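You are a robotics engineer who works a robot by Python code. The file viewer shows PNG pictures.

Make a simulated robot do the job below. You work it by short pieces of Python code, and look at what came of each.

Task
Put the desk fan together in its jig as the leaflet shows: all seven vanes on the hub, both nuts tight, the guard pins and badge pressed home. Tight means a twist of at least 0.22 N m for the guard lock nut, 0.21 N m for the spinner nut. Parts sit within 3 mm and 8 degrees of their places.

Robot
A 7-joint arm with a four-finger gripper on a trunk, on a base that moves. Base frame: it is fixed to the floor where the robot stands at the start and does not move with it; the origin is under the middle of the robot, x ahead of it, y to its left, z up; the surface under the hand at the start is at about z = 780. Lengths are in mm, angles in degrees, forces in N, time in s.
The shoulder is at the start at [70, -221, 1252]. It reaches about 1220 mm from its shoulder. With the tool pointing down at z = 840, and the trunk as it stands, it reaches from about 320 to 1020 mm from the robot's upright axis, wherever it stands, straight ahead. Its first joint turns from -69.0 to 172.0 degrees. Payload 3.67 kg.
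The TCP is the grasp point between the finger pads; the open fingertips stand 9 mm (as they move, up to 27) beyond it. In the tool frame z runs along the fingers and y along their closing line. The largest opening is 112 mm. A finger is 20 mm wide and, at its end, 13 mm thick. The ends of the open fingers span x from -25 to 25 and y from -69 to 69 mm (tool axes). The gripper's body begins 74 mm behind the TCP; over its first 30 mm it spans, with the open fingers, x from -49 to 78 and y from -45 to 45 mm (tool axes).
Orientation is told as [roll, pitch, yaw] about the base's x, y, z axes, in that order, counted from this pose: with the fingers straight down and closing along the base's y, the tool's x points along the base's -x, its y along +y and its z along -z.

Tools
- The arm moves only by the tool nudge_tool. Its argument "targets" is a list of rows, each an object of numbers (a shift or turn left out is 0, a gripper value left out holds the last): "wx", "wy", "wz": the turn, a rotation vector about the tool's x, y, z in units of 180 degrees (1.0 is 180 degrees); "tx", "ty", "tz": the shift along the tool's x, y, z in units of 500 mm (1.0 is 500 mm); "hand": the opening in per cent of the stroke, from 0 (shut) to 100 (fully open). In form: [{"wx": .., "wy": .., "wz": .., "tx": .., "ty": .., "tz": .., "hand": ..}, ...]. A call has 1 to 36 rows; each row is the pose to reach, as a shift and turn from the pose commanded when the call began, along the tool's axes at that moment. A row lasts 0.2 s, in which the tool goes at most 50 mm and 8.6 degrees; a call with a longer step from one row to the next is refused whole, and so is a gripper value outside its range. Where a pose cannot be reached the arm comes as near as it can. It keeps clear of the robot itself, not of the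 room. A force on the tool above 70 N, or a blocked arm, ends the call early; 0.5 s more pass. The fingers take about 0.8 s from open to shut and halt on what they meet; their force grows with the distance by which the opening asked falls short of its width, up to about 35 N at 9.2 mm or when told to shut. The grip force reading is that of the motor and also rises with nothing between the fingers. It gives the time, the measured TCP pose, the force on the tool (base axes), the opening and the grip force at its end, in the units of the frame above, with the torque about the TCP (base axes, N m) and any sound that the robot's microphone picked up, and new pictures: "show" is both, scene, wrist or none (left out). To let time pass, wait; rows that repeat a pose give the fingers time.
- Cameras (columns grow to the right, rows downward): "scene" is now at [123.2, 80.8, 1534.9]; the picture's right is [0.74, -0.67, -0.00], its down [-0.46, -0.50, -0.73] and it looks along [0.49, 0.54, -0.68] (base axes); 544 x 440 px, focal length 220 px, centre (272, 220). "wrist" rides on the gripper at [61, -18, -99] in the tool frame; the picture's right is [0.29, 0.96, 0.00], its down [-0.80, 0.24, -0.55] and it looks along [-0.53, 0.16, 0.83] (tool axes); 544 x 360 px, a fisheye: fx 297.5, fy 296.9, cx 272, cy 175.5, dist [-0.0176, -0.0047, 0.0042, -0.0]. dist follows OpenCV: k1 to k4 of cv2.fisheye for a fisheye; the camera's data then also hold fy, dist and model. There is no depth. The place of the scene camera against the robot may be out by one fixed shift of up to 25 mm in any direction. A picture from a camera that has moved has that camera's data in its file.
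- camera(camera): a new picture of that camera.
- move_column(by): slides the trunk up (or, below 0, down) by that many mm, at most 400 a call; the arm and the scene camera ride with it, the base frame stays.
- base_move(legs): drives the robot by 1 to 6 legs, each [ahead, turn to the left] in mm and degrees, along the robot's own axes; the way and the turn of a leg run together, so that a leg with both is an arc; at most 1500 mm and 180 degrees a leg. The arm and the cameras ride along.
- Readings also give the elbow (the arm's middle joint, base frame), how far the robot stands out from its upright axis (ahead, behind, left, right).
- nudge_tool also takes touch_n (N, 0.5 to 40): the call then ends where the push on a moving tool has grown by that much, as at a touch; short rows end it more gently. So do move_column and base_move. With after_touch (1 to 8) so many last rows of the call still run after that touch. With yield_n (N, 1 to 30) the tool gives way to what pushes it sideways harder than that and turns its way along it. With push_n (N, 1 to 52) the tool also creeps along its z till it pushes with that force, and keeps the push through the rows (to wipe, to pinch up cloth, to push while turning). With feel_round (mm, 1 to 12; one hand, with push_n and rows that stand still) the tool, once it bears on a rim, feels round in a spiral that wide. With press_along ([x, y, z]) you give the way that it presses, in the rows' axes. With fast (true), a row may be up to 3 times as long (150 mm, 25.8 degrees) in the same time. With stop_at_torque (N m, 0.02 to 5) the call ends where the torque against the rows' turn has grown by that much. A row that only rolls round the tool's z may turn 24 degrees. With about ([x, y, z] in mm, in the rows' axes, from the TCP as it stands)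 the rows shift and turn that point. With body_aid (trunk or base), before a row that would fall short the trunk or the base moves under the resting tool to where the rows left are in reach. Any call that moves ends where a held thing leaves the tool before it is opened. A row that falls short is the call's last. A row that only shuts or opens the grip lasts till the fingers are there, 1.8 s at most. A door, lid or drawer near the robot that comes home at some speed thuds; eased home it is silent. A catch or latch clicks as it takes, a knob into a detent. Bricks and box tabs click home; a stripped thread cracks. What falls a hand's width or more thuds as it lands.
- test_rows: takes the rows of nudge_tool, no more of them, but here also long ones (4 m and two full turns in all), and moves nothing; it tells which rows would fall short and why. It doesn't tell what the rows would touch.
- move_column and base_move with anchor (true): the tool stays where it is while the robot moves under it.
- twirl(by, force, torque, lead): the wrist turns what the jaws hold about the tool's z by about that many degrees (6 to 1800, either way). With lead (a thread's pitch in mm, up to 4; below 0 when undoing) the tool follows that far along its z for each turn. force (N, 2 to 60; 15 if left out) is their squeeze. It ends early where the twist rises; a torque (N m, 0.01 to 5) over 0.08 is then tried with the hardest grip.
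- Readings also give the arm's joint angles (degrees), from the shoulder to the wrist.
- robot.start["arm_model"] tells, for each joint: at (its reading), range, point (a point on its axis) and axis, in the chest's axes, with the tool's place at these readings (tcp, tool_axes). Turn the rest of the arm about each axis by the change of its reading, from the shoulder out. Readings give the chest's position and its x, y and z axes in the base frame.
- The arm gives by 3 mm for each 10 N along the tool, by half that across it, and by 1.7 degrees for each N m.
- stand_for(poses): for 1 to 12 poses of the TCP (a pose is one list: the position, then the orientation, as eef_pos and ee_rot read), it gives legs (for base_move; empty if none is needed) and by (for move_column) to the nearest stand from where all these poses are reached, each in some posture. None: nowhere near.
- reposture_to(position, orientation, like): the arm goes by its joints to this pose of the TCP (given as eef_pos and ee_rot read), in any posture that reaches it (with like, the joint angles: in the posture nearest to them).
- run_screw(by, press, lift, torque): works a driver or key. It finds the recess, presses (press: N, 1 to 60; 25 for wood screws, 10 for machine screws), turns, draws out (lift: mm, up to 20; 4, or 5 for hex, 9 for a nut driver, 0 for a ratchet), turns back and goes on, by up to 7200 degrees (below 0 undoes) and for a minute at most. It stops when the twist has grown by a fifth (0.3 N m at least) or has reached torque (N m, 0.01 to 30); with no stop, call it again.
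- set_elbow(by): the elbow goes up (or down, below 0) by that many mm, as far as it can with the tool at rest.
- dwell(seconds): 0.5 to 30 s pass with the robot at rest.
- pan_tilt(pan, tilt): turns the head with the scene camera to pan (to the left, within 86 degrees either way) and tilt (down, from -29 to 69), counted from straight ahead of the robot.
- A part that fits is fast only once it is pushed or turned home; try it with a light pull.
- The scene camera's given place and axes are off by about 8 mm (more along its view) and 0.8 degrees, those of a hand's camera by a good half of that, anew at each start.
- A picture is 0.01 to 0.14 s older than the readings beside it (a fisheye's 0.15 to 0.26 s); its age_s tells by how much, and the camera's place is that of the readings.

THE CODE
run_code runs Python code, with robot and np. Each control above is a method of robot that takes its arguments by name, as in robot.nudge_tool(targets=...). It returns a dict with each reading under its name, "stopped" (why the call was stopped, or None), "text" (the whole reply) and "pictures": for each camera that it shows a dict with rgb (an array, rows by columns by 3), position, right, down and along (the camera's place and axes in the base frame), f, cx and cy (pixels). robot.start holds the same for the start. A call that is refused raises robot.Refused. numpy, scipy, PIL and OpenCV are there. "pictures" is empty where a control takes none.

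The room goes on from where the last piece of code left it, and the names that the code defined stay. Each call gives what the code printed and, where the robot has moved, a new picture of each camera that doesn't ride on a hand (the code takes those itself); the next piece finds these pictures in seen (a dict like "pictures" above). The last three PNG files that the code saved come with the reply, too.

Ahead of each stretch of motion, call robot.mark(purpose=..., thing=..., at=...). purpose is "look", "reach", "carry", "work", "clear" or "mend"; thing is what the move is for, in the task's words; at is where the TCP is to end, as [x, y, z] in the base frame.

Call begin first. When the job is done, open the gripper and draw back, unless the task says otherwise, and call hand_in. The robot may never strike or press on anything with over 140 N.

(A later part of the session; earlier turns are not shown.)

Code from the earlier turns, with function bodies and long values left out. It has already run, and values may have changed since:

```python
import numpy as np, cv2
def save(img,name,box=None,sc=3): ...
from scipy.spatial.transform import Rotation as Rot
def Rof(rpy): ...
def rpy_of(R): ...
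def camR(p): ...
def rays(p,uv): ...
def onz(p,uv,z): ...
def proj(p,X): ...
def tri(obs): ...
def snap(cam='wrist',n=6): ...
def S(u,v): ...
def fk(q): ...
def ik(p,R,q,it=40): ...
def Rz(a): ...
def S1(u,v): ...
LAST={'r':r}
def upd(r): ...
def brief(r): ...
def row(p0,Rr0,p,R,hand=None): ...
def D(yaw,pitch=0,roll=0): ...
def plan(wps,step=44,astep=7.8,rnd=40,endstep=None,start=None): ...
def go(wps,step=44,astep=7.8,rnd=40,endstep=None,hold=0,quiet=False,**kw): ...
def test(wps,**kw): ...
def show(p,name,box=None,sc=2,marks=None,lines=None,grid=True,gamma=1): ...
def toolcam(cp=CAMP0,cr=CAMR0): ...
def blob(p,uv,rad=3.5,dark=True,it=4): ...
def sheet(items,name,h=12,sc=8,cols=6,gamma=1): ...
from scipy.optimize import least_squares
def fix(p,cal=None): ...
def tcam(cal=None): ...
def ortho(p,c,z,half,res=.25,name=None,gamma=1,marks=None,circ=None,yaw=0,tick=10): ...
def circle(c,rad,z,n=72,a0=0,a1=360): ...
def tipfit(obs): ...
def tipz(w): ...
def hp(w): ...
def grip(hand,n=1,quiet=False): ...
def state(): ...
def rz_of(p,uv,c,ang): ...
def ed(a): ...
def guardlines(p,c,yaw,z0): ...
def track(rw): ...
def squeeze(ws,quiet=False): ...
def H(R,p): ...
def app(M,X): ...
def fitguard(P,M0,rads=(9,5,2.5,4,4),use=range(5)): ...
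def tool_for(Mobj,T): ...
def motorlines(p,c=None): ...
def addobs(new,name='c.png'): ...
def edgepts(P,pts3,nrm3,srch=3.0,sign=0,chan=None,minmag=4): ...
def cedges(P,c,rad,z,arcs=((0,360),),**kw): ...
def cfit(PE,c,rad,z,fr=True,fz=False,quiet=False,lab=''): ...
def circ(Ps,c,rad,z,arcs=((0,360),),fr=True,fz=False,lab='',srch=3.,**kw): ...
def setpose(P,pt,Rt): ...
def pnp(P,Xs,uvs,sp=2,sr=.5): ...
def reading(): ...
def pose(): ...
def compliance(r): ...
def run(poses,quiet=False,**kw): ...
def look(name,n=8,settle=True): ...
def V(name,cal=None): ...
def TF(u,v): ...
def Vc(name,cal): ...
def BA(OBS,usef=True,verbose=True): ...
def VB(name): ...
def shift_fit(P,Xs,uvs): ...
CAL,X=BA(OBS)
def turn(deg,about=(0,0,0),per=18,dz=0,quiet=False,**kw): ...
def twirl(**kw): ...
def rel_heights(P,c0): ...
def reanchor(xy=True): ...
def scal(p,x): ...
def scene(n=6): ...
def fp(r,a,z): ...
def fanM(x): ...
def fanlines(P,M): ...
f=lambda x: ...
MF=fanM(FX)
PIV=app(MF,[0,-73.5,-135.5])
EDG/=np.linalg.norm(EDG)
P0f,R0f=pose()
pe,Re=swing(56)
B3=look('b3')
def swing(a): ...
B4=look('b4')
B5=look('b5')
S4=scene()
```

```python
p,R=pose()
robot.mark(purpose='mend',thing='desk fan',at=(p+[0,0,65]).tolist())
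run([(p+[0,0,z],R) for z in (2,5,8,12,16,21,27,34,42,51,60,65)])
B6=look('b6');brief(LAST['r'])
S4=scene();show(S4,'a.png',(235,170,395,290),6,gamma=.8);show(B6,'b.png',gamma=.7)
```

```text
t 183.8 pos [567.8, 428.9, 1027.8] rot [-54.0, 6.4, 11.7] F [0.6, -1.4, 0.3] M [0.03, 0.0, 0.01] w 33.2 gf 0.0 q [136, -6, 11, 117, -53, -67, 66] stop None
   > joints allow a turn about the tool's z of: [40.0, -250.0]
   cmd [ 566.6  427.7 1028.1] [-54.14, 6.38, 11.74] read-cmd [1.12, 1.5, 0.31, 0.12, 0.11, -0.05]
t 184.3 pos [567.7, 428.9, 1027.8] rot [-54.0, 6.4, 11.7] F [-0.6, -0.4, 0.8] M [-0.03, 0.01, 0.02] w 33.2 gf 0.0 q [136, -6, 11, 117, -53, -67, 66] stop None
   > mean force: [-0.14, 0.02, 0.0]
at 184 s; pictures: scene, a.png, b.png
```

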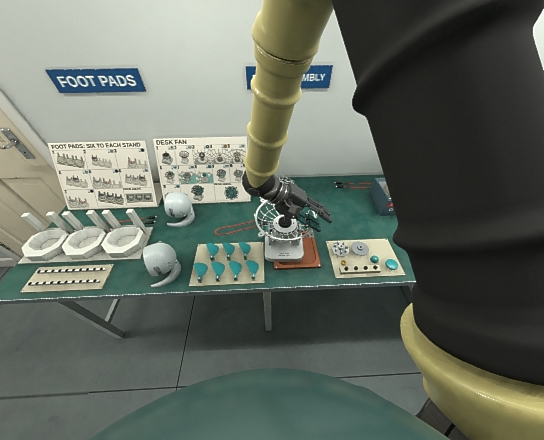

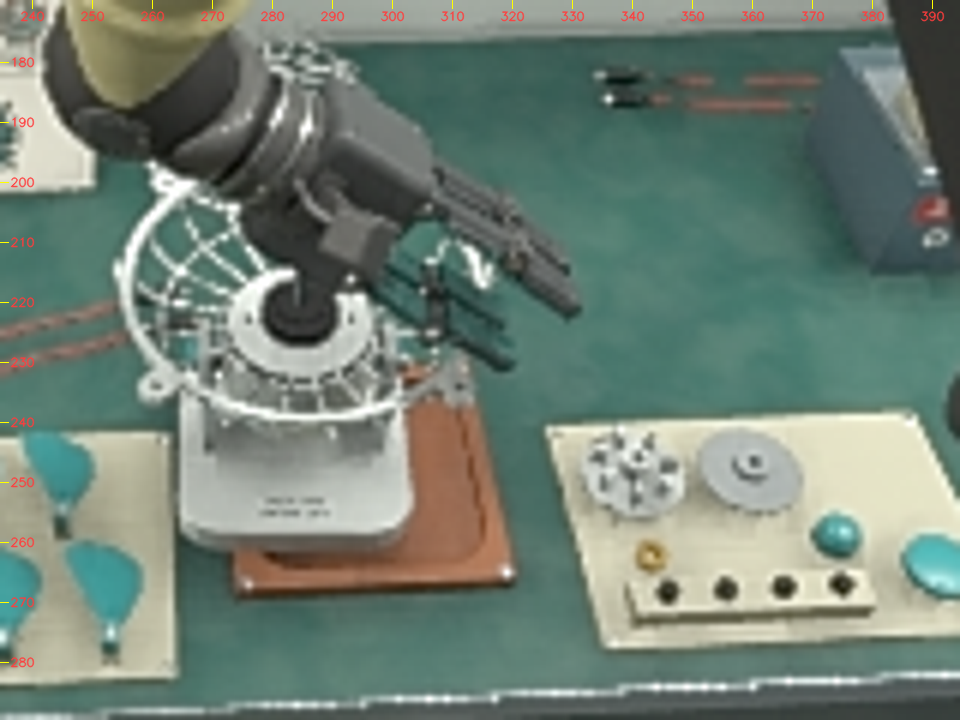

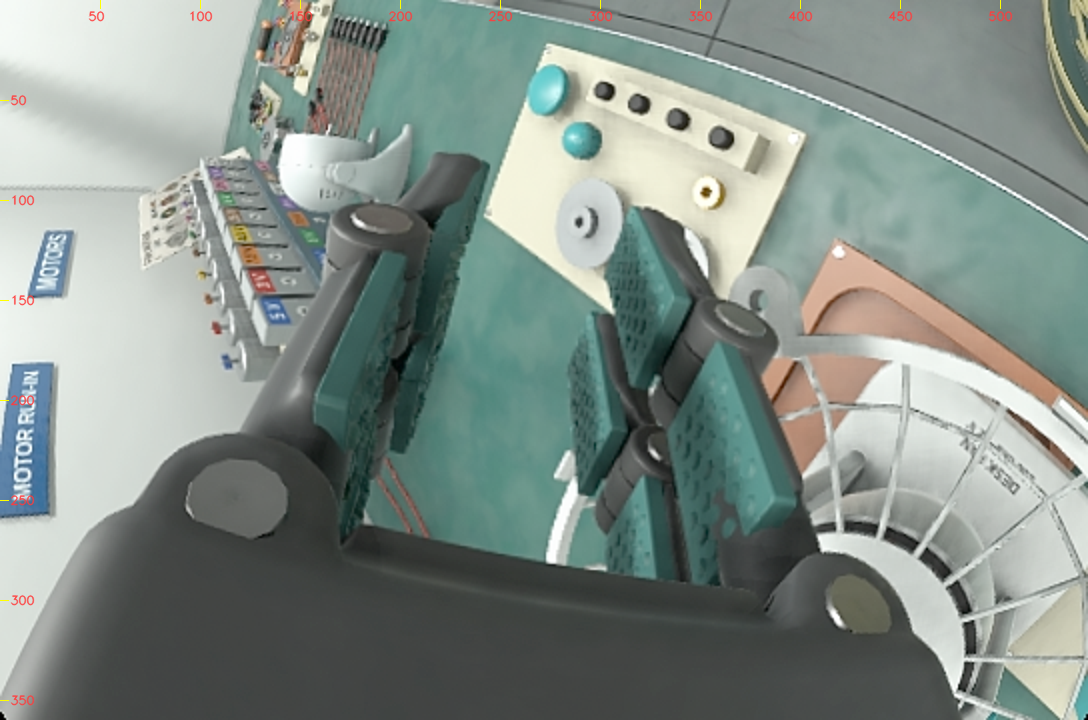

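```python
def handpts(w):
    P=[];tz=tipz(w)
    for s in(-1,1):
        for x in(-26,-15,-5,5,15,26):
            for z in np.linspace(tz,tz-45,7):
                P+=[(x,s*w/2,z),(x,s*(w/2+(13 if z>tz-25 else 20)),z)]
            for t in np.linspace(0,1,6):
                y=(w/2+22)*(1-t)+48*t; z=(tz-45)*(1-t)-74*t; P+=[(x,s*y,z)]
    for x in np.linspace(-49,78,8):
        for y in np.linspace(-48,48,6):
            for z in(-74,-104,-150): P.append((x,y,z))
    return np.array(P,float)
FAN={'c':np.array([608.2,488.5]),'top':972,'shaft':990}
def fanclear(Xw):
    rr=np.linalg.norm(Xw[:,:2]-FAN['c'],axis=1);z=Xw[:,2]
    # guard as a ring (r 95..125, z 915..top), the stand as a cylinder below, the shaft
    ring=np.hypot(np.maximum(0,np.maximum(rr-125,95-rr)),np.maximum(0,np.maximum(z-FAN['top'],925-z)))
    body=np.hypot(np.maximum(0,rr-100),np.maximum(0,z-925))
    sh=np.hypot(np.maximum(0,rr-5),np.maximum(0,z-FAN['shaft']))
    return ring.min(),body.min(),sh.min()
def check(wps,held=None,w0=None,**kw):
    ps=plan(wps,**kw);w=w0 or LAST['r']['gripper_width'];prev=pose();m=np.full(3,1e9);zmin=1e9;last=None
    for p,R,h in ps:
        ws=[w]+([h*1.122] if h is not None and held is None else [])
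        for t in(.33,.66,1):
            pp=prev[0]+(p-prev[0])*t
            for ww in ws:
                Hp=handpts(max(ww,1)); 
                if held is not None: Hp=np.vstack([Hp,held])
                Xw=Hp@R.T+pp;last=np.array(fanclear(Xw));m=np.minimum(m,last);zmin=min(zmin,Xw[:,2].min())
        prev=(p,R);w=ws[-1]
    print(len(ps),'rows; clearance rim/stand/shaft',m,'at end',last,'lowest',round(zmin,1));return m
FAN['c']=np.array([606,530.]);FAN['top']=978;FAN['shaft']=995
p,R=pose()
wps=[(p+[8,20,25],Rof([-45,5,12]),hp(40)),((600,525,1062),D(15),hp(62))]
check(wps,rnd=20)
robot.mark(purpose='mend',thing='desk fan',at=[600,525,1062])
go(wps,rnd=20)
F1=look('f1')
show(F1,'a.png',gamma=.8)
```

```text
9 rows; clearance rim/stand/shaft [ 8.7 61.7 24. ] at end [ 71.1 113.5  49.2] lowest 986.7
t 186.4 pos [600.0, 525.3, 1061.4] rot [-0.2, 0.2, 14.7] F [0.2, 0.1, 0.8] M [0.02, 0.01, 0.02] w 61.1 gf 0.0 q [144, 23, 21, 117, -48, -43, 54] stop None
   > joints allow a turn about the tool's z of: [180.0, -240.0]
   cmd [ 600.  525. 1062.] [0.0, 0.0, 15.0] read-cmd [0.95, -0.24, -0.66, -0.24, 0.12, -0.27]
at 187 s; pictures: scene, a.png
```

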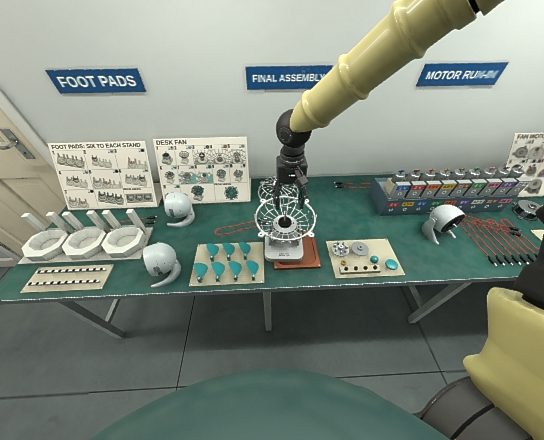

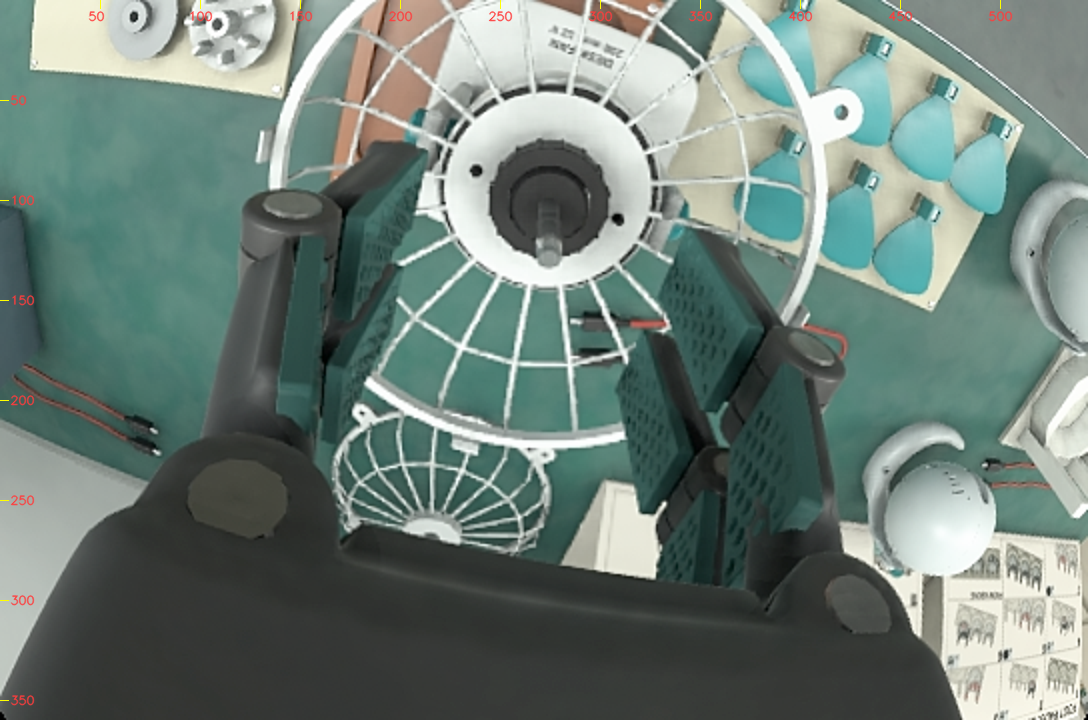

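```python
def fitpose(P,M0,circs,pts,prior=(5,2),it=(4,2.5,1.5),quiet=False):
    """circs: (r,z,a0,a1,sign) in the object frame; pts: (xyz,uv)"""
    M=M0.copy()
    for sr in it:
        ES=[]
        for r_,z_,a0,a1,sg in circs:
            C=circle((0,0),r_,z_,max(6,int((a1-a0)/(3 if r_>40 else 6))),a0,a1);Nn=C.copy();Nn[:,2]=0;Nn/=r_
            e=edgepts(P,app(M,C),Nn@M[:3,:3].T,srch=sr,sign=sg)
            if len(e): ES.append((r_,z_,rays(P,e)))
        mk=lambda x:H(Rot.from_rotvec(x[3:],degrees=True).as_matrix()@M0[:3,:3],M0[:3,3]+x[:3])
        def f(x):
            Mx=mk(x);o=Mx[:3,:3].T@(P['position']-Mx[:3,3]);out=[]
            for r_,z_,d in ES:
                dd=d@Mx[:3,:3];t=(z_-o[2])/dd[:,2];Q=o+dd*t[:,None];out.append((np.hypot(Q[:,0],Q[:,1])-r_)/.35)
            out+=[(proj(P,app(Mx,a))-uv)/.25 for a,uv in pts]
            return np.concatenate(out+[x[:3]/prior[0],x[3:]/prior[1]])
        x0=np.r_[M[:3,3]-M0[:3,3],Rot.from_matrix(M[:3,:3]@M0[:3,:3].T).as_rotvec(degrees=True)]
        s=least_squares(f,x0,loss='cauchy');M=mk(s.x)
    if not quiet:
        n=2*len(pts);print('pose',M[:3,3],np.round(Rot.from_matrix(M[:3,:3]).as_euler('xyz',degrees=True),2).tolist(),'med',np.median(np.abs(s.fun)).round(2),'pts',(s.fun[-6-n:-6]*.25).round(1))
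    return M
pts=[(fp(114,135,40.3),blob(F1,(421,55.5),6)),(fp(30.7,270,3.7),blob(F1,(238,85.5),5)),(fp(30.7,90,3.7),blob(F1,(309,109.5),5)),((0,0,67.4),(274.5,128.3))]
M0=H(Rz(14),[600,531,926])
s=least_squares(lambda x:np.r_[np.ravel([proj(F1,app(H(Rot.from_rotvec(x[3:],degrees=True).as_matrix()@M0[:3,:3],M0[:3,3]+x[:3]),a))-uv for a,uv in pts]),x[3:]/5],np.zeros(6))
M0=H(Rot.from_rotvec(s.x[3:],degrees=True).as_matrix()@M0[:3,:3],M0[:3,3]+s.x[:3]);print(s.x,s.fun)
MF=fitpose(F1,M0,[(103.5,41,-25,25,-1),(103.5,41,95,125,-1),(103.5,41,230,262,-1),(42.6,3,0,360,-1),(23.54,17,-70,70,1)],pts)
show(F1,'a.png',(110,0,450,240),3,gamma=.8,lines=fanlines(F1,MF))
print('base centre',app(MF,[0,0,-135.5]),'nut',app(MF,[0,0,10]))
print('jig centre',(X['jFL']+X['jBR'])/2,np.degrees(np.arctan2(*(X['jFL']-X['jFR'])[1::-1])),np.degrees(np.arctan2(*(X['jBR']-X['jFR'])[1::-1])))
```

```text
[ 7.4  3.9  4.9 -0.1 -0.4 -2.1] [-0.   0.  -0.   0.   0.1 -0.1 -0.   0.  -0.  -0.1 -0.4]
pose [607.5 535.  930.6] [-0.04, -0.25, 11.96] med 0.27 pts [-0.2  0.1  0.   0.   0.  -0.1 -0.3 -0. ]
base centre [608.1 535.  795.1] nut [607.5 535.  940.6]
jig centre [608.  488.8 793.5] 105.30731534434553 15.344372967111218
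at 187 s; pictures: a.png
```

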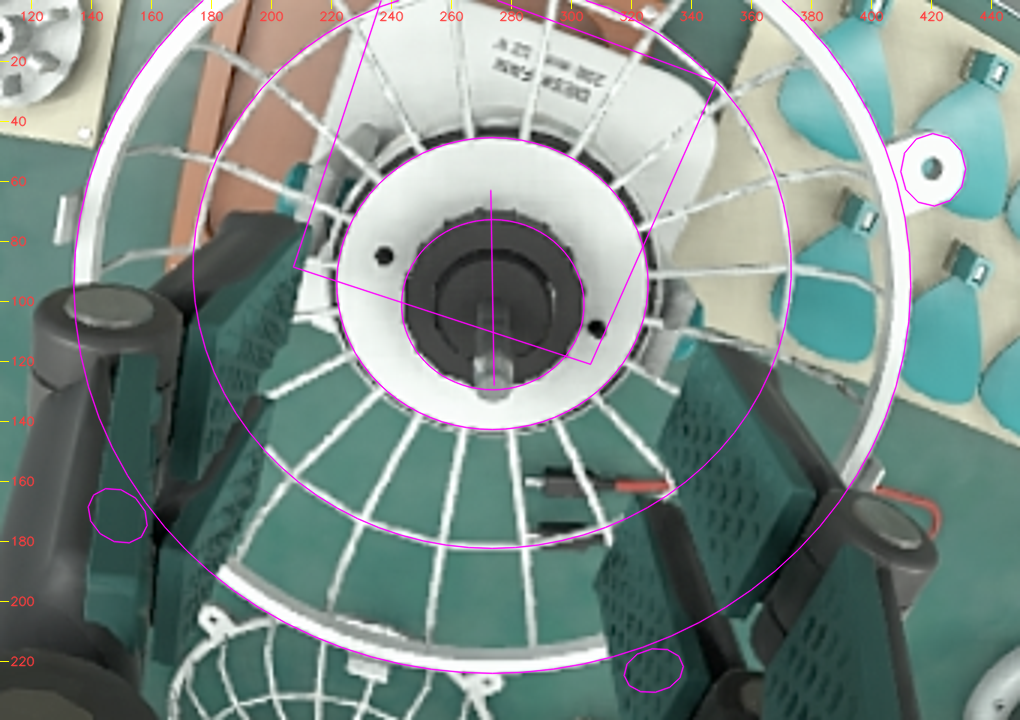

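```python
c=app(MF,[0,0,10])*[1,1,0];FAN['c']=c[:2]
wps=[(c+[0,0,1030],D(62),hp(60)),(c+[0,0,961.5],D(70),hp(60))]
check(wps,rnd=15)
robot.mark(purpose='mend',thing='desk fan',at=(c+[0,0,961.5]).tolist())
go(wps,rnd=15,step=30,endstep=4)
F2=look('f2')
def fitfan(P,M0,shaft_uv=None):
    az=np.degrees(np.arctan2(*(P['position']-M0[:3,3])[1::-1]))-np.degrees(np.arctan2(M0[1,0],M0[0,0]))
    pts=[]
    return az
az=fitfan(F2,MF)
pts=[(fp(30.7,a,3.7),blob(F2,proj(F2,app(MF,fp(30.7,a,3.7))),6)) for a in(270,)]
MF2=fitpose(F2,MF,[(42.6,3,az-45,az+45,-1),(23.54,17,az+125,az+165,1),(23.54,17,az+195,az+235,1),(103.5,41,az+75,az+110,-1),(103.5,41,az-110,az-80,-1)],pts,prior=(2,.3))
show(F2,'a.png',gamma=.8,lines=fanlines(F2,MF2))
```

```text
10 rows; clearance rim/stand/shaft [37.2 12.7 25.3] at end [37.2 12.7 25.4] lowest 937.7
t 189.7 pos [606.2, 537.5, 961.4] rot [0.0, 0.4, 69.9] F [0.3, 0.6, 0.0] M [-0.04, -0.03, 0.02] w 59.2 gf 0.0 q [130, 28, 28, 115, -66, -43, 12] stop None
   > joints allow a turn about the tool's z of: [240.0, -190.0]
   cmd [607.5 535.  961.5] [0.0, 0.0, 70.0] read-cmd [-0.3, 2.11, -0.23, -0.34, 0.19, -0.11]
pose [609.3 532.3 929.7] [0.42, -0.12, 12.24] med 0.17 pts [ 0.1 -0.3]
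at 190 s; pictures: scene, a.png
```

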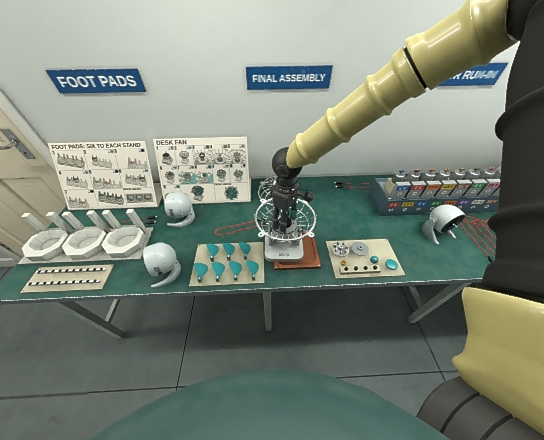

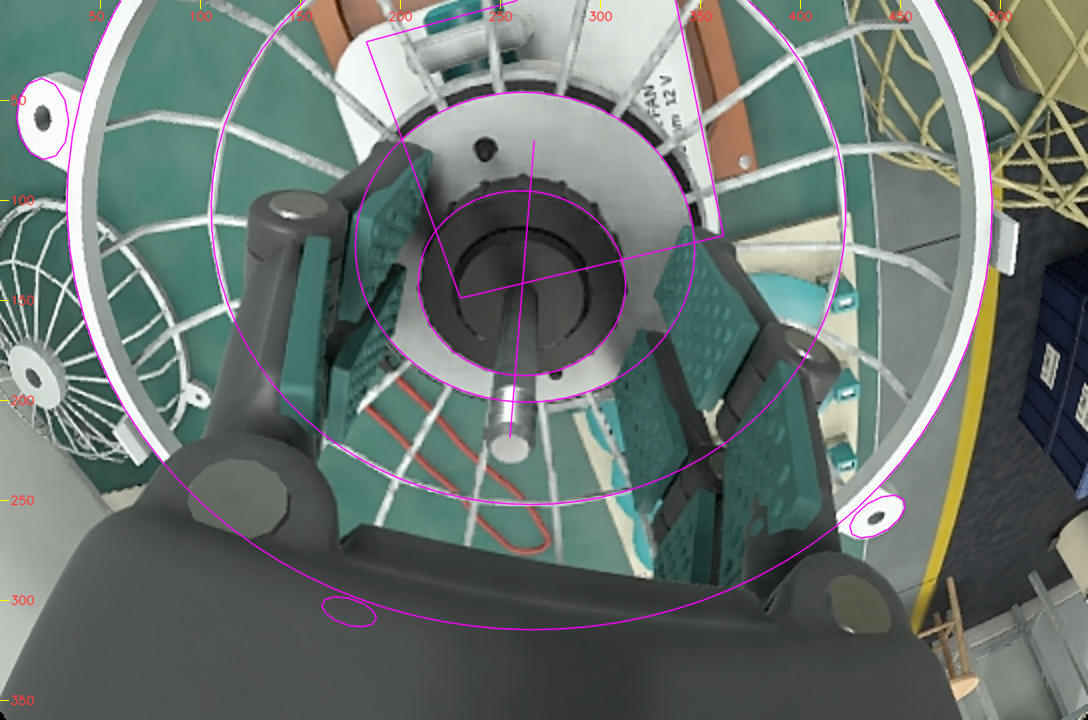

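```python
p,R=pose()
q=np.array([609.3,532.4,961.3])
robot.mark(purpose='mend',thing='desk fan',at=[609,487,970])
run([(q,R,hp(55)),(q,R,hp(49)),(q,R,hp(43)),(q,R,hp(34)),(q,R,hp(34))])
go([(q+[0,0,12],R)],step=5,endstep=3)
r=upd(robot.dwell(seconds=0.5));brief(r)
q2=q+[-0.2,-45.6,12]
go([(q2,D(73.0))],step=12,endstep=3)
F3=look('f3');brief(LAST['r'])
show(F3,'a.png',gamma=.8,marks=[proj(F3,X[k]) for k in('jFL','jFR','jBR','jBL','fL','fR','fc','vFR','vFL','vBR')])
S4=scene();show(S4,'b.png',(235,190,355,280),8,gamma=.8)
```

```text
t 191.6 pos [607.4, 536.2, 961.5] rot [-0.1, 0.3, 69.9] F [-1.5, 0.2, 0.1] M [-0.08, -0.37, -0.23] w 44.5 gf 31.3 q [130, 28, 27, 116, -66, -43, 11] stop None
   > mean force: [-2.76, 0.93, 0.11]
   > joints allow a turn about the tool's z of: [240.0, -190.0]
   cmd [609.3 532.4 961.3] [0.0, 0.0, 70.0] read-cmd [-0.77, 2.7, 0.3, -0.21, -0.01, -0.05]
t 192.8 pos [609.1, 532.7, 971.1] rot [0.1, 0.2, 70.0] F [0.2, -0.5, -12.6] M [0.03, 0.01, 0.0] w 44.5 gf 31.8 q [131, 29, 28, 116, -65, -44, 11] stop None
   > joints allow a turn about the tool's z of: [240.0, -190.0]
   cmd [609.3 532.4 973.3] [0.0, 0.0, 70.0] read-cmd [0.28, 0.89, -0.76, -0.13, 0.15, 0.0]
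t 193.4 pos [610.0, 533.2, 972.5] rot [0.0, 0.2, 70.0] F [0.7, -0.2, -11.8] M [0.03, -0.01, -0.01] w 44.5 gf 31.6 q [131, 28, 28, 116, -65, -44, 11] stop None
   > mean force: [0.16, 0.08, -12.63]
t 195.1 pos [609.5, 487.1, 972.1] rot [0.2, 0.2, 72.7] F [0.5, -0.5, -12.6] M [-0.03, 0.0, -0.01] w 44.5 gf 31.3 q [133, 33, 25, 118, -68, -44, 6] stop None
   > joints allow a turn about the tool's z of: [260.0, -180.0]
   cmd [609.1 486.8 973.3] [0.0, 0.0, 73.0] read-cmd [0.89, 0.77, -0.99, -0.05, 0.32, -0.32]
t 195.6 pos [608.8, 486.7, 972.0] rot [-0.1, 0.0, 73.1] F [-1.6, 0.5, -12.1] M [-0.05, 0.08, -0.04] w 44.5 gf 31.6 q [133, 33, 25, 119, -68, -44, 7] stop None
   > mean force: [0.31, 0.19, -12.31]
at 196 s; pictures: scene, a.png, b.png
```

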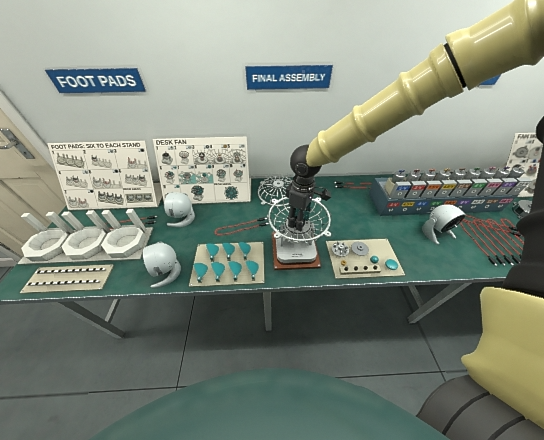

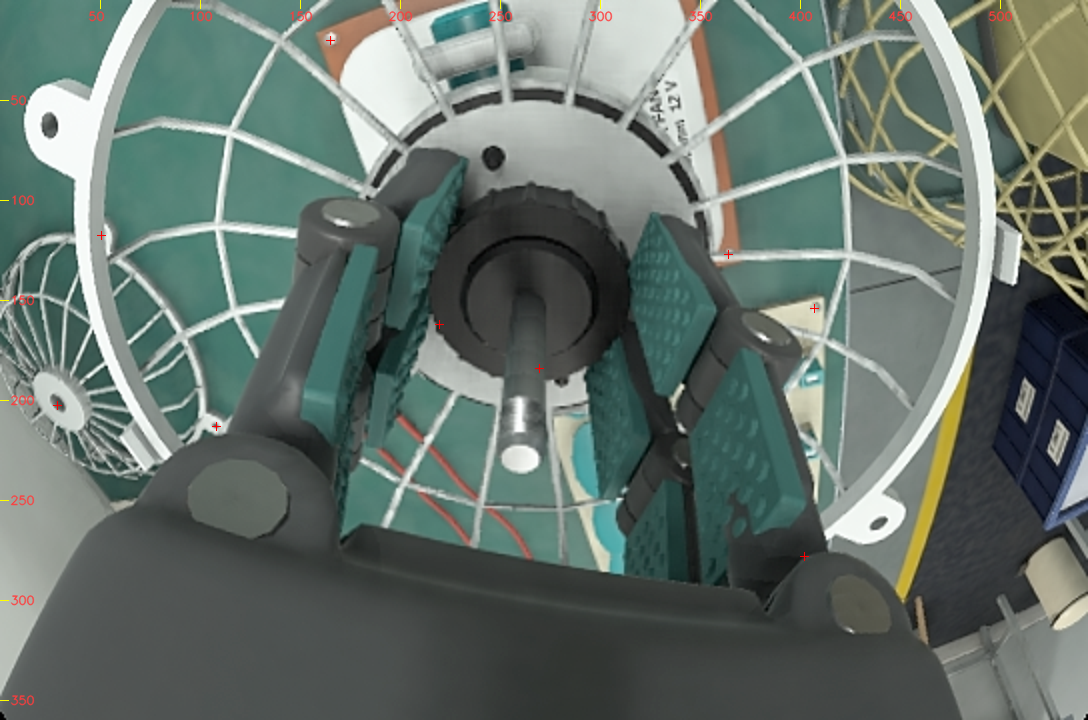

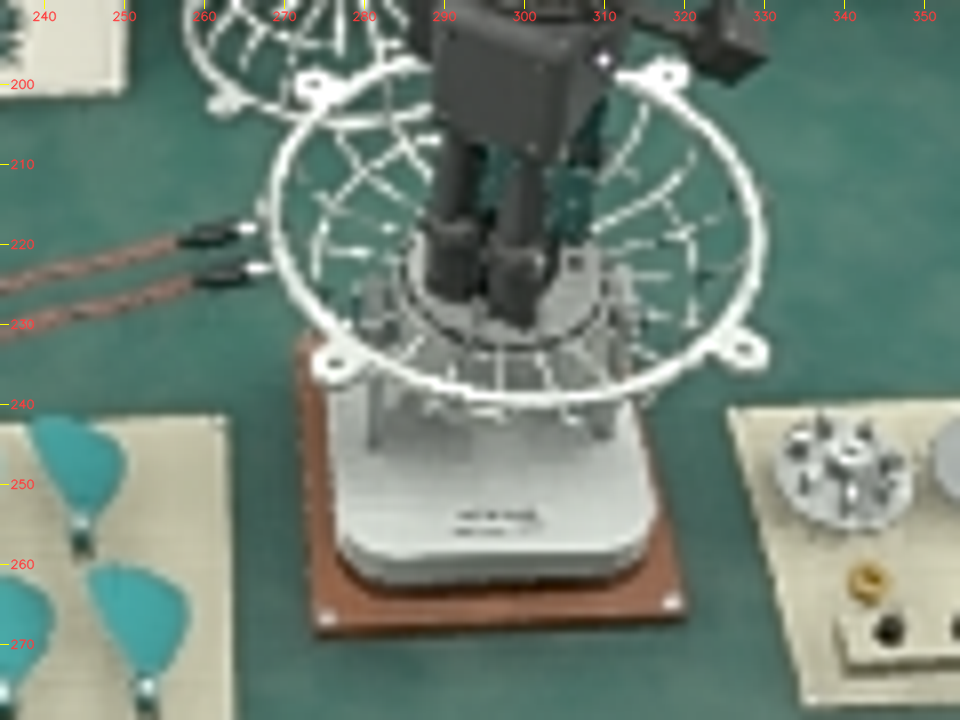

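```python
lm=[('jBR',(165.5,19.5),3.5,0),('jFL',(364,127),0,0),('fL',(108,212.5),2,1),('fc',(28.5,201),4,1),('vFR',(407,153.5),0,0)]
uvs=np.array([blob(F3,u,rd,bool(d)) if rd else u for k,u,rd,d in lm]);Xs=np.array([X[k] for k,*_ in lm])
print(uvs-proj(F3,Xs))
Q,x,res=pnp(F3,Xs[[0,2,3]],uvs[[0,2,3]],sp=1.2,sr=.2);print(x,res)
M0=H(Rz(15.2),[609,486.8,941])
pts=[(fp(114,315,40.3),blob(F3,(25,62.5),7)),(fp(114,135,40.3),blob(F3,(439.5,261.5),5)),(fp(30.7,270,3.7),blob(F3,(246.5,78),6))]
az=fitfan(F3,M0)
for P in (F3,Q):
    M=fitpose(P,M0,[(42.6,3,az-45,az+45,-1),(23.54,17,az+125,az+165,1),(23.54,17,az+195,az+235,1),(103.5,41,az+75,az+110,-1),(103.5,41,az-110,az-80,-1),(98.5,41,az+75,az+110,1),(98.5,41,az-110,az-80,1)],pts,prior=(3,1))
    print('base',app(M,[0,0,-137]),'shaft',proj(P,app(M,[0,0,67.4])),proj(P,app(M,[0,0,69])))
ortho(Q,(608.2,488.6),792,110,.22,'a.png',yaw=15.2,tick=20)
show(F3,'b.png',(140,0,420,170),4)
```

```text
[[ 0.7 -1.3]
 [ 0.1  0.3]
 [-0.2 -0.5]
 [ 0.2 -1. ]
 [ 0.4 -0.4]]
[ 0.4  1.2 -0.  -0.1 -0.1  0.1] [-0.   0.1  0.3 -0.1 -0.3  0.1]
pose [609.4 486.2 941.8] [0.36, 0.14, 15.15] med 0.39 pts [-0.1 -0.1  0.  -1.  -0.1 -0.3]
base [608.8 486.9 804.8] shaft [259.  224.8] [258.8 228.3]
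pose [609.9 487.3 941.7] [0.29, 0.08, 15.21] med 0.38 pts [-0.1 -0.1  0.  -1.  -0.1 -0.3]
base [609.5 487.9 804.7] shaft [259.  224.8] [258.8 228.3]
at 196 s; pictures: a.png, b.png
```

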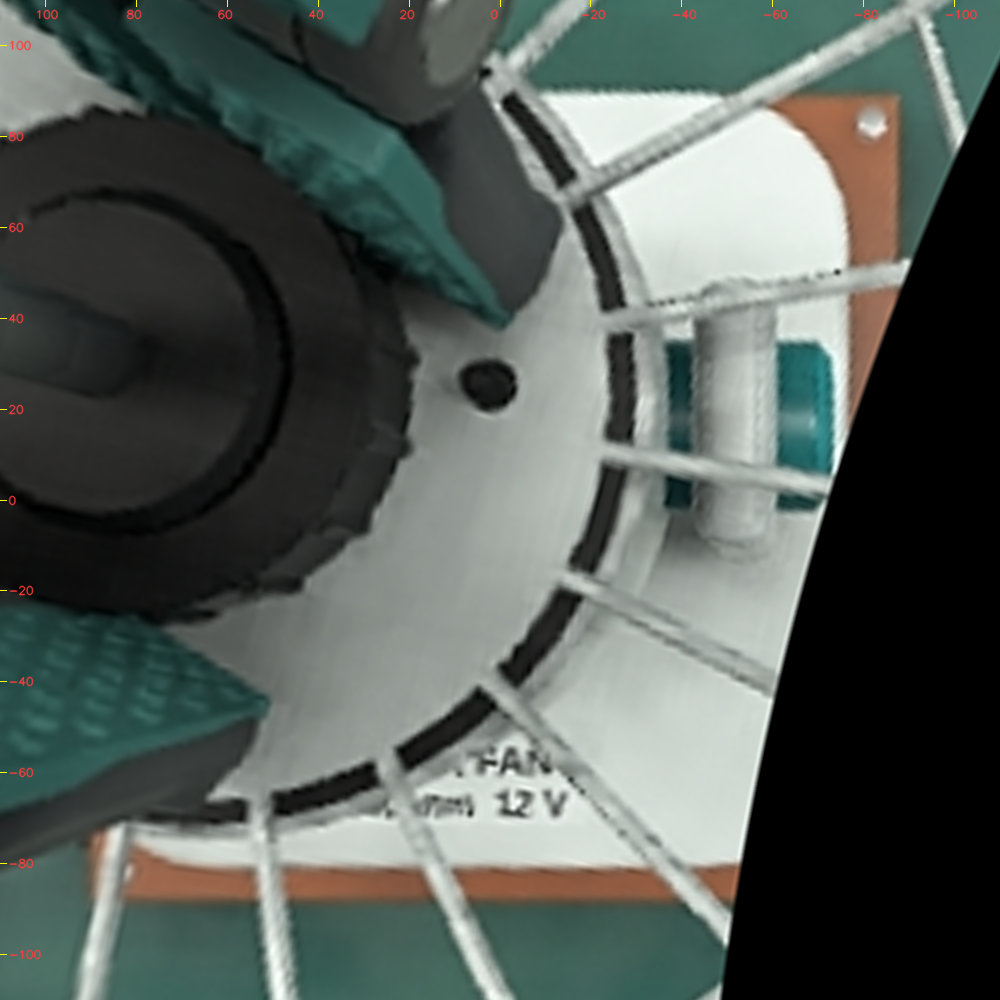

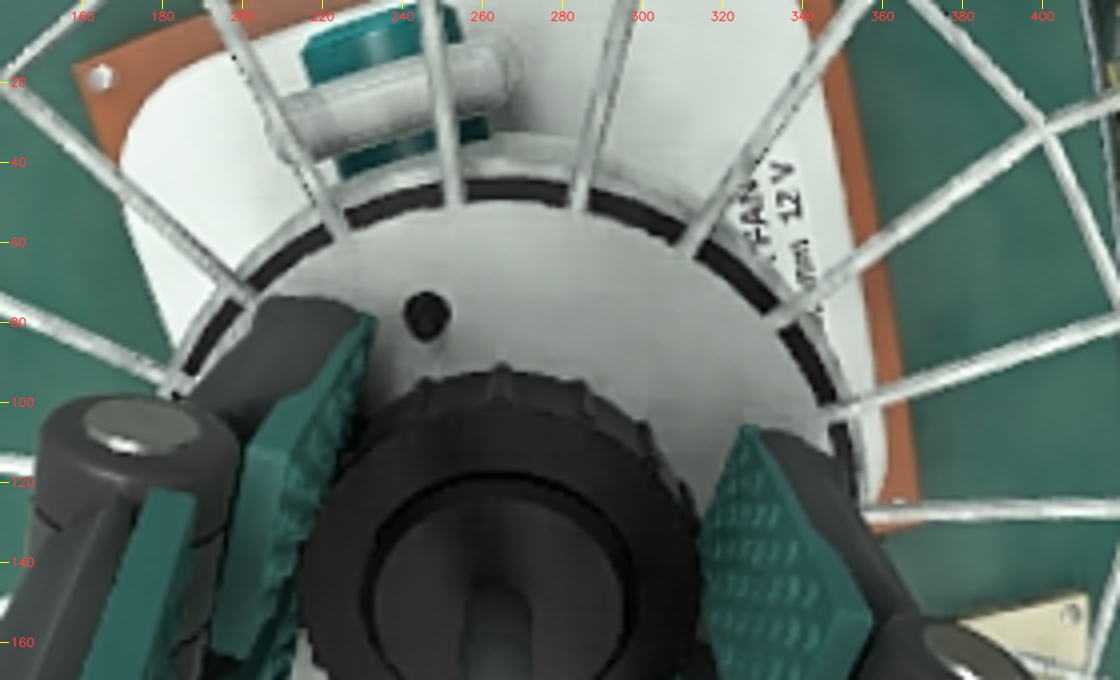

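```python
p,R=pose();q=p+[-1.3,0.8,0]
robot.mark(purpose='mend',thing='desk fan',at=(q-[0,0,21]).tolist())
go([(q-[0,0,5],R),(q-[0,0,26],R)],step=4,endstep=2,rnd=1,touch_n=7)
F4=look('f4');brief(LAST['r'])
uvs=np.array([blob(F4,proj(F4,X[k]),rd,bool(d)) for k,u,rd,d in [lm[0],lm[2],lm[3]]])
Q,x,res=pnp(F4,Xs[[0,2,3]],uvs,sp=1.5,sr=.2);print(x,res)
def fan_in_hand(P,M0):
    pts=[(fp(114,315,40.3),blob(P,(25,62.5),7)),(fp(114,135,40.3),blob(P,(439.5,261.5),5)),(fp(30.7,270,3.7),blob(P,(246.5,78),6))]
    az=fitfan(P,M0)
    M=fitpose(P,M0,[(42.6,3,az-45,az+45,-1),(23.54,17,az+125,az+165,1),(23.54,17,az+195,az+235,1),(103.5,41,az+75,az+110,-1),(103.5,41,az-110,az-80,-1),(98.5,41,az+75,az+110,1),(98.5,41,az-110,az-80,1)],pts,prior=(3,1))
    print('base',app(M,[0,0,-137]));return M
M=fan_in_hand(Q,H(Rz(15.2),Q['tcp']-[0,0,31.5]))
show(F4,'a.png')
```

```text
t 197.5 pos [606.5, 488.6, 959.1] rot [0.0, 0.1, 73.0] F [0.6, -0.6, -12.5] M [-0.01, -0.03, 0.03] w 44.5 gf 31.6 q [132, 32, 24, 118, -68, -43, 7] stop stopped in row 6: the force on the tool changed by as much as was asked; the commanded pose now lies on the row's line, as far along as the tool got
   > joints allow a turn about the tool's z of: [260.0, -180.0]
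   > stopped in row 6: the force on the tool changed by as much as was asked; the commanded pose now lies on the row's line, as far along as the tool got
   cmd [607.8 487.6 959.7] [0.0, 0.0, 73.0] read-cmd [-0.8, 1.61, 0.03, -0.04, 0.09, 0.05]
t 198.1 pos [606.5, 488.6, 959.0] rot [0.1, 0.2, 73.0] F [-0.8, -0.3, -11.0] M [0.01, -0.01, 0.04] w 44.5 gf 31.5 q [132, 32, 24, 118, -68, -43, 7] stop None
   > mean force: [-0.07, -0.3, -10.74]
[ 0.2  2.5 -0.4 -0.1 -0.1  0. ] [-0.   0.1  0.3 -2.1 -0.7  0.1]
pose [608.3 489.4 927.9] [0.39, 0.03, 15.18] med 0.27 pts [ 0.  -0.1  0.  -0.9 -0.  -0.2]
base [608.  490.3 790.9]
at 198 s; pictures: scene, a.png
```

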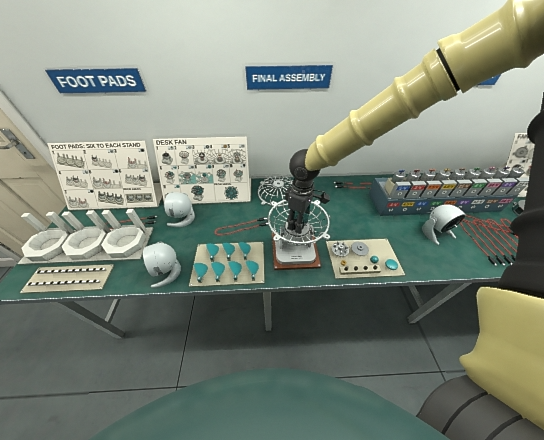

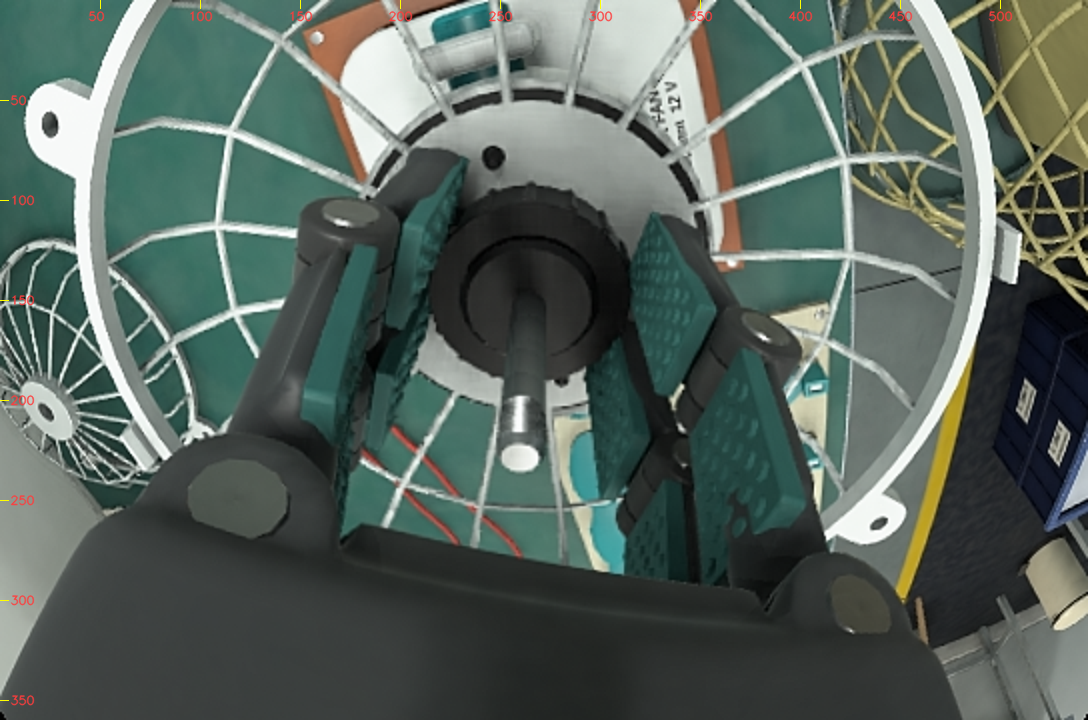

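```python
p,R=pose();q=p+[0.3,-1.6,0.6]
go([(q,R),(q-[0,0,13],R)],step=2.5,endstep=2,rnd=0,touch_n=9)
F5=look('f5');brief(LAST['r'])
uvs=np.array([blob(F5,proj(F5,X['jBR']),3.5,False),blob(F5,proj(F5,X['fc']),4,True)])
Q,x,res=pnp(F5,Xs[[0,3]],uvs,sp=1.5,sr=.2);print(x,res)
M=fan_in_hand(Q,H(Rz(15.2),Q['tcp']-[0,0,31.5]))
show(F5,'a.png')
```

```text
t 199.7 pos [608.5, 486.7, 959.6] rot [0.3, 0.0, 73.1] F [1.0, -1.6, -7.1] M [-0.07, 0.34, 0.14] w 44.5 gf 30.9 q [132, 32, 24, 118, -68, -42, 7] stop stopped in row 5: the force on the tool changed by as much as was asked; the commanded pose now lies on the row's line, as far along as the tool got
   > joints allow a turn about the tool's z of: [260.0, -180.0]
   > stopped in row 5: the force on the tool changed by as much as was asked; the commanded pose now lies on the row's line, as far along as the tool got
   cmd [608.  486.5 959.9] [0.0, 0.0, 73.0] read-cmd [0.86, 0.07, 0.03, 0.1, 0.23, 0.11]
t 200.2 pos [609.1, 487.6, 960.1] rot [0.1, 0.2, 73.1] F [2.0, -2.7, -8.8] M [-0.2, 0.09, 0.09] w 44.5 gf 31.4 q [132, 32, 24, 118, -68, -43, 7] stop None
   > mean force: [1.39, -1.32, -9.94]
[ 0.8  1.5 -0.   0.1 -0.  -0.1] [ 0.  0. -0. -0.]
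pose [609.1 487.5 928.3] [0.96, -0.02, 15.07] med 0.39 pts [-0.  -0.1  0.1 -0.9 -0.  -0.1]
base [608.6 489.8 791.3]
at 200 s; pictures: scene, a.png
```

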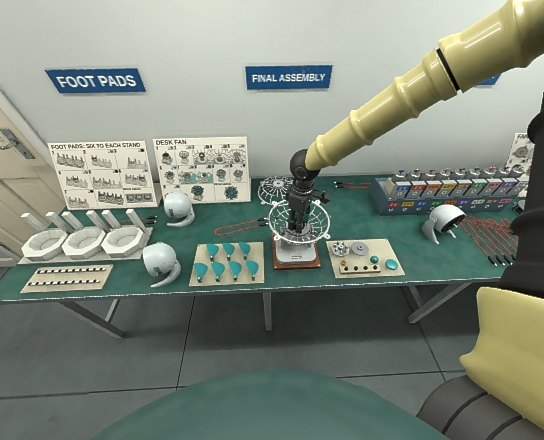

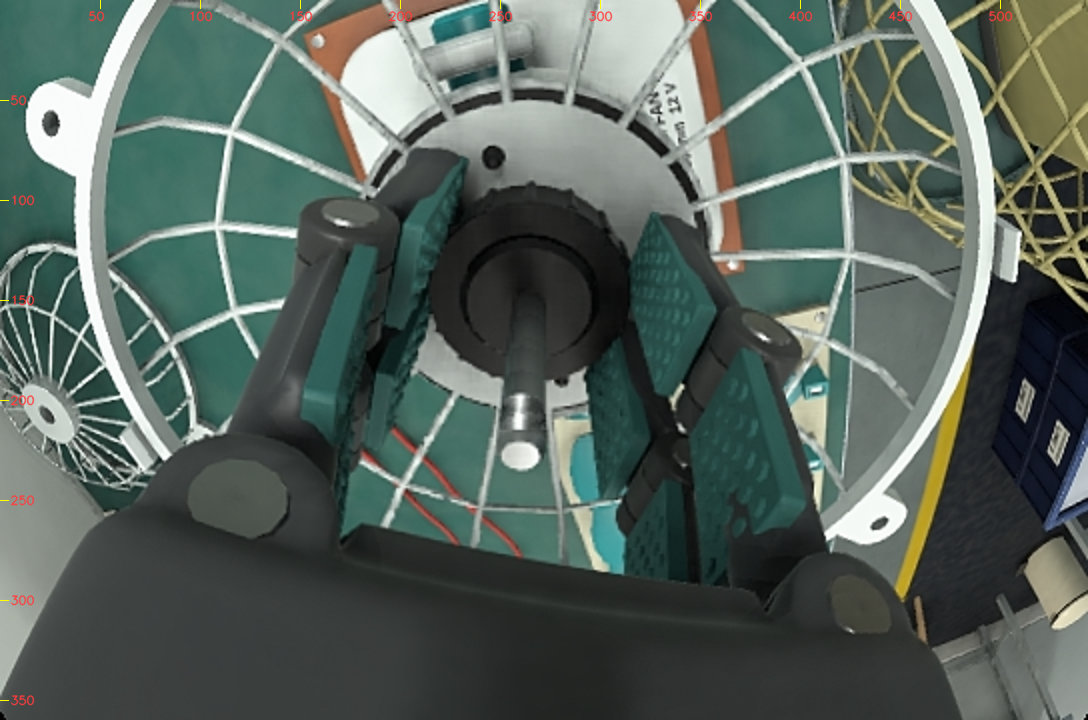

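```python
p,R=pose();vr=-ed(105.2)
run([(p+[0,0,0.9],R),(p+[0,0,1.0]+1.2*vr,R),(p+[0,0,1.0]+2.4*vr,R),(p+[0,0,1.0]+2.4*vr,R)])
F6=look('f6');brief(LAST['r'])
def fanpose_now(P):
    uvs=np.array([blob(P,proj(P,X['jBR']),3.5,False),blob(P,proj(P,X['fc']),4,True)])
    Q,x,res=pnp(P,Xs[[0,3]],uvs,sp=1.5,sr=.2);print(x,res)
    return fan_in_hand(Q,H(Rz(15.2),Q['tcp']-[0,0,31.5]))
M=fanpose_now(F6)
```

```text
t 201.3 pos [609.0, 484.4, 959.8] rot [0.4, 0.3, 73.0] F [-1.1, -0.4, -11.6] M [-0.01, 0.11, -0.03] w 44.5 gf 31.1 q [132, 32, 24, 118, -68, -43, 6] stop None
   > joints allow a turn about the tool's z of: [260.0, -180.0]
   cmd [608.6 484.2 960.9] [0.0, 0.0, 73.0] read-cmd [1.82, 0.35, -0.86, -0.11, 0.49, -0.01]
t 201.8 pos [608.6, 484.7, 960.1] rot [0.2, 0.1, 73.0] F [-0.6, -0.9, -12.5] M [-0.12, 0.15, -0.05] w 44.5 gf 31.7 q [132, 32, 24, 118, -68, -43, 6] stop None
   > mean force: [-0.6, -0.16, -11.97]
[ 1.5  2.1 -1.1  0.   0.1 -0.1] [-0.   0.1  0.  -0.1]
pose [610.4 485.7 928.2] [0.97, 0.07, 15.08] med 0.41 pts [-0.  -0.1  0.  -0.9 -0.2 -0. ]
base [609.7 487.9 791.2]
at 202 s; pictures: scene
```

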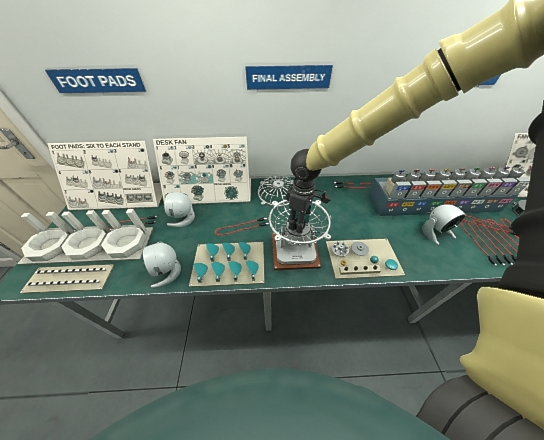

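```python
p,R=pose();q=p-1.0*ed(15.2)
go([(q,R),(q-[0,0,13],R)],step=2.5,endstep=2,rnd=0,touch_n=9)
F7=look('f7');brief(LAST['r'])
M=fanpose_now(F7)
```

```text
t 203.7 pos [608.4, 484.8, 954.4] rot [0.1, -0.3, 72.9] F [-0.4, 1.0, -10.7] M [0.0, 0.1, 0.05] w 44.5 gf 31.4 q [132, 32, 23, 119, -69, -41, 7] stop stopped in row 7: the force on the tool changed by as much as was asked; the commanded pose now lies on the row's line, as far along as the tool got
   > joints allow a turn about the tool's z of: [260.0, -180.0]
   > stopped in row 7: the force on the tool changed by as much as was asked; the commanded pose now lies on the row's line, as far along as the tool got
   cmd [607.7 484.  954.3] [0.0, 0.0, 73.0] read-cmd [1.54, 1.24, 0.02, 0.35, 0.05, -0.01]
t 204.2 pos [608.4, 484.3, 954.7] rot [0.1, -0.4, 72.9] F [0.3, 3.2, -10.6] M [0.17, 0.15, 0.11] w 44.5 gf 31.0 q [132, 32, 23, 119, -69, -41, 7] stop None
   > mean force: [-0.03, 1.69, -10.68]
[ 1.7  2.6  0.9  0.1 -0.1 -0.1] [ 0.   0.  -0.1 -0. ]
pose [609.7 486.  923.5] [0.74, -0.02, 15.03] med 0.39 pts [-0.  -0.1  0.1 -1.  -0.1 -0.1]
base [609.3 487.7 786.6]
at 204 s; pictures: scene
```

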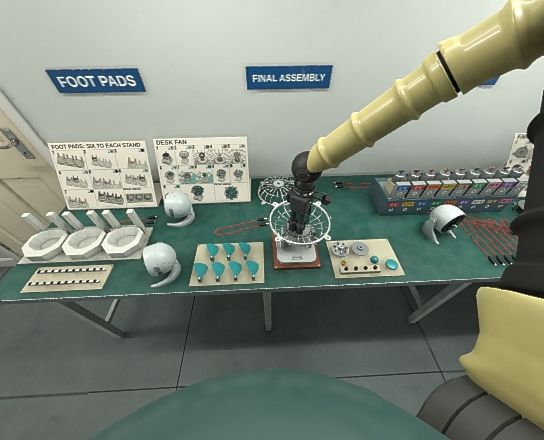

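```python
p,R=pose()
run([(p+[0,0,-1.2]-0.6*vr,R),(p+[0,0,-2.4]-1.2*vr,R),(p+[0,0,-3.4]-1.5*vr,R),(p+[0,0,-3.4]-1.5*vr,R)])
squeeze([42,50,58])
F8=look('f8');brief(LAST['r'])
uvs=np.array([blob(F8,proj(F8,X['jBR']),3.5,False),blob(F8,proj(F8,X['fc']),4,True)])
Q,x,res=pnp(F8,Xs[[0,3]],uvs,sp=1.5,sr=.2);print(x,res)
def fanfit(P,M0,lugs=(315,135),pegs=(270,)):
    pts=[(fp(114,a,40.3),blob(P,proj(P,app(M0,fp(114,a,40.3))),6.5)) for a in lugs]+[(fp(30.7,a,3.7),blob(P,proj(P,app(M0,fp(30.7,a,3.7))),6)) for a in pegs]
    az=fitfan(P,M0)
    M=fitpose(P,M0,[(42.6,3,az-45,az+45,-1),(23.54,17,az+125,az+165,1),(23.54,17,az+195,az+235,1),(103.5,41,az+75,az+110,-1),(103.5,41,az-110,az-80,-1),(98.5,41,az+75,az+110,1),(98.5,41,az-110,az-80,1)],pts,prior=(3,1))
    return M
M=fanfit(Q,H(Rz(15.1),[609,488,922]))
show(F8,'a.png',lines=fanlines(Q,M))
```

```text
t 205.1 pos [608.8, 485.5, 953.5] rot [0.0, -0.1, 73.0] F [1.2, 4.0, -3.5] M [0.0, 0.12, -0.08] w 44.5 gf 31.7 q [132, 32, 23, 118, -69, -41, 7] stop None
   > joints allow a turn about the tool's z of: [260.0, -180.0]
   cmd [607.3 485.4 950.9] [0.0, 0.0, 73.0] read-cmd [1.95, 0.51, 2.89, -0.0, -0.05, -0.02]
t 207.2 pos [608.0, 485.5, 953.7] rot [0.0, -0.2, 73.1] F [-0.4, -0.6, -0.2] M [0.0, 0.03, 0.0] w 57.6 gf 0.1 q [132, 32, 23, 118, -69, -41, 7] stop None
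   > mean force: [0.08, 0.26, -2.33]
   > joints allow a turn about the tool's z of: [260.0, -180.0]
t 207.8 pos [608.0, 485.5, 953.7] rot [0.0, -0.2, 73.1] F [0.6, 0.1, -0.4] M [0.02, -0.03, -0.04] w 57.6 gf 0.0 q [132, 32, 23, 118, -69, -41, 7] stop None
   > mean force: [-0.04, 0.06, -0.24]
[ 1.1  1.7  2.9  0.2 -0.4 -0.1] [ 0.   0.  -0.1  0. ]
pose [609.2 487.7 921. ] [-0.01, -0.09, 15.02] med 0.4 pts [ 0.  -0.  -0.  -0.9 -0.1 -0.3]
at 208 s; pictures: scene, a.png
```

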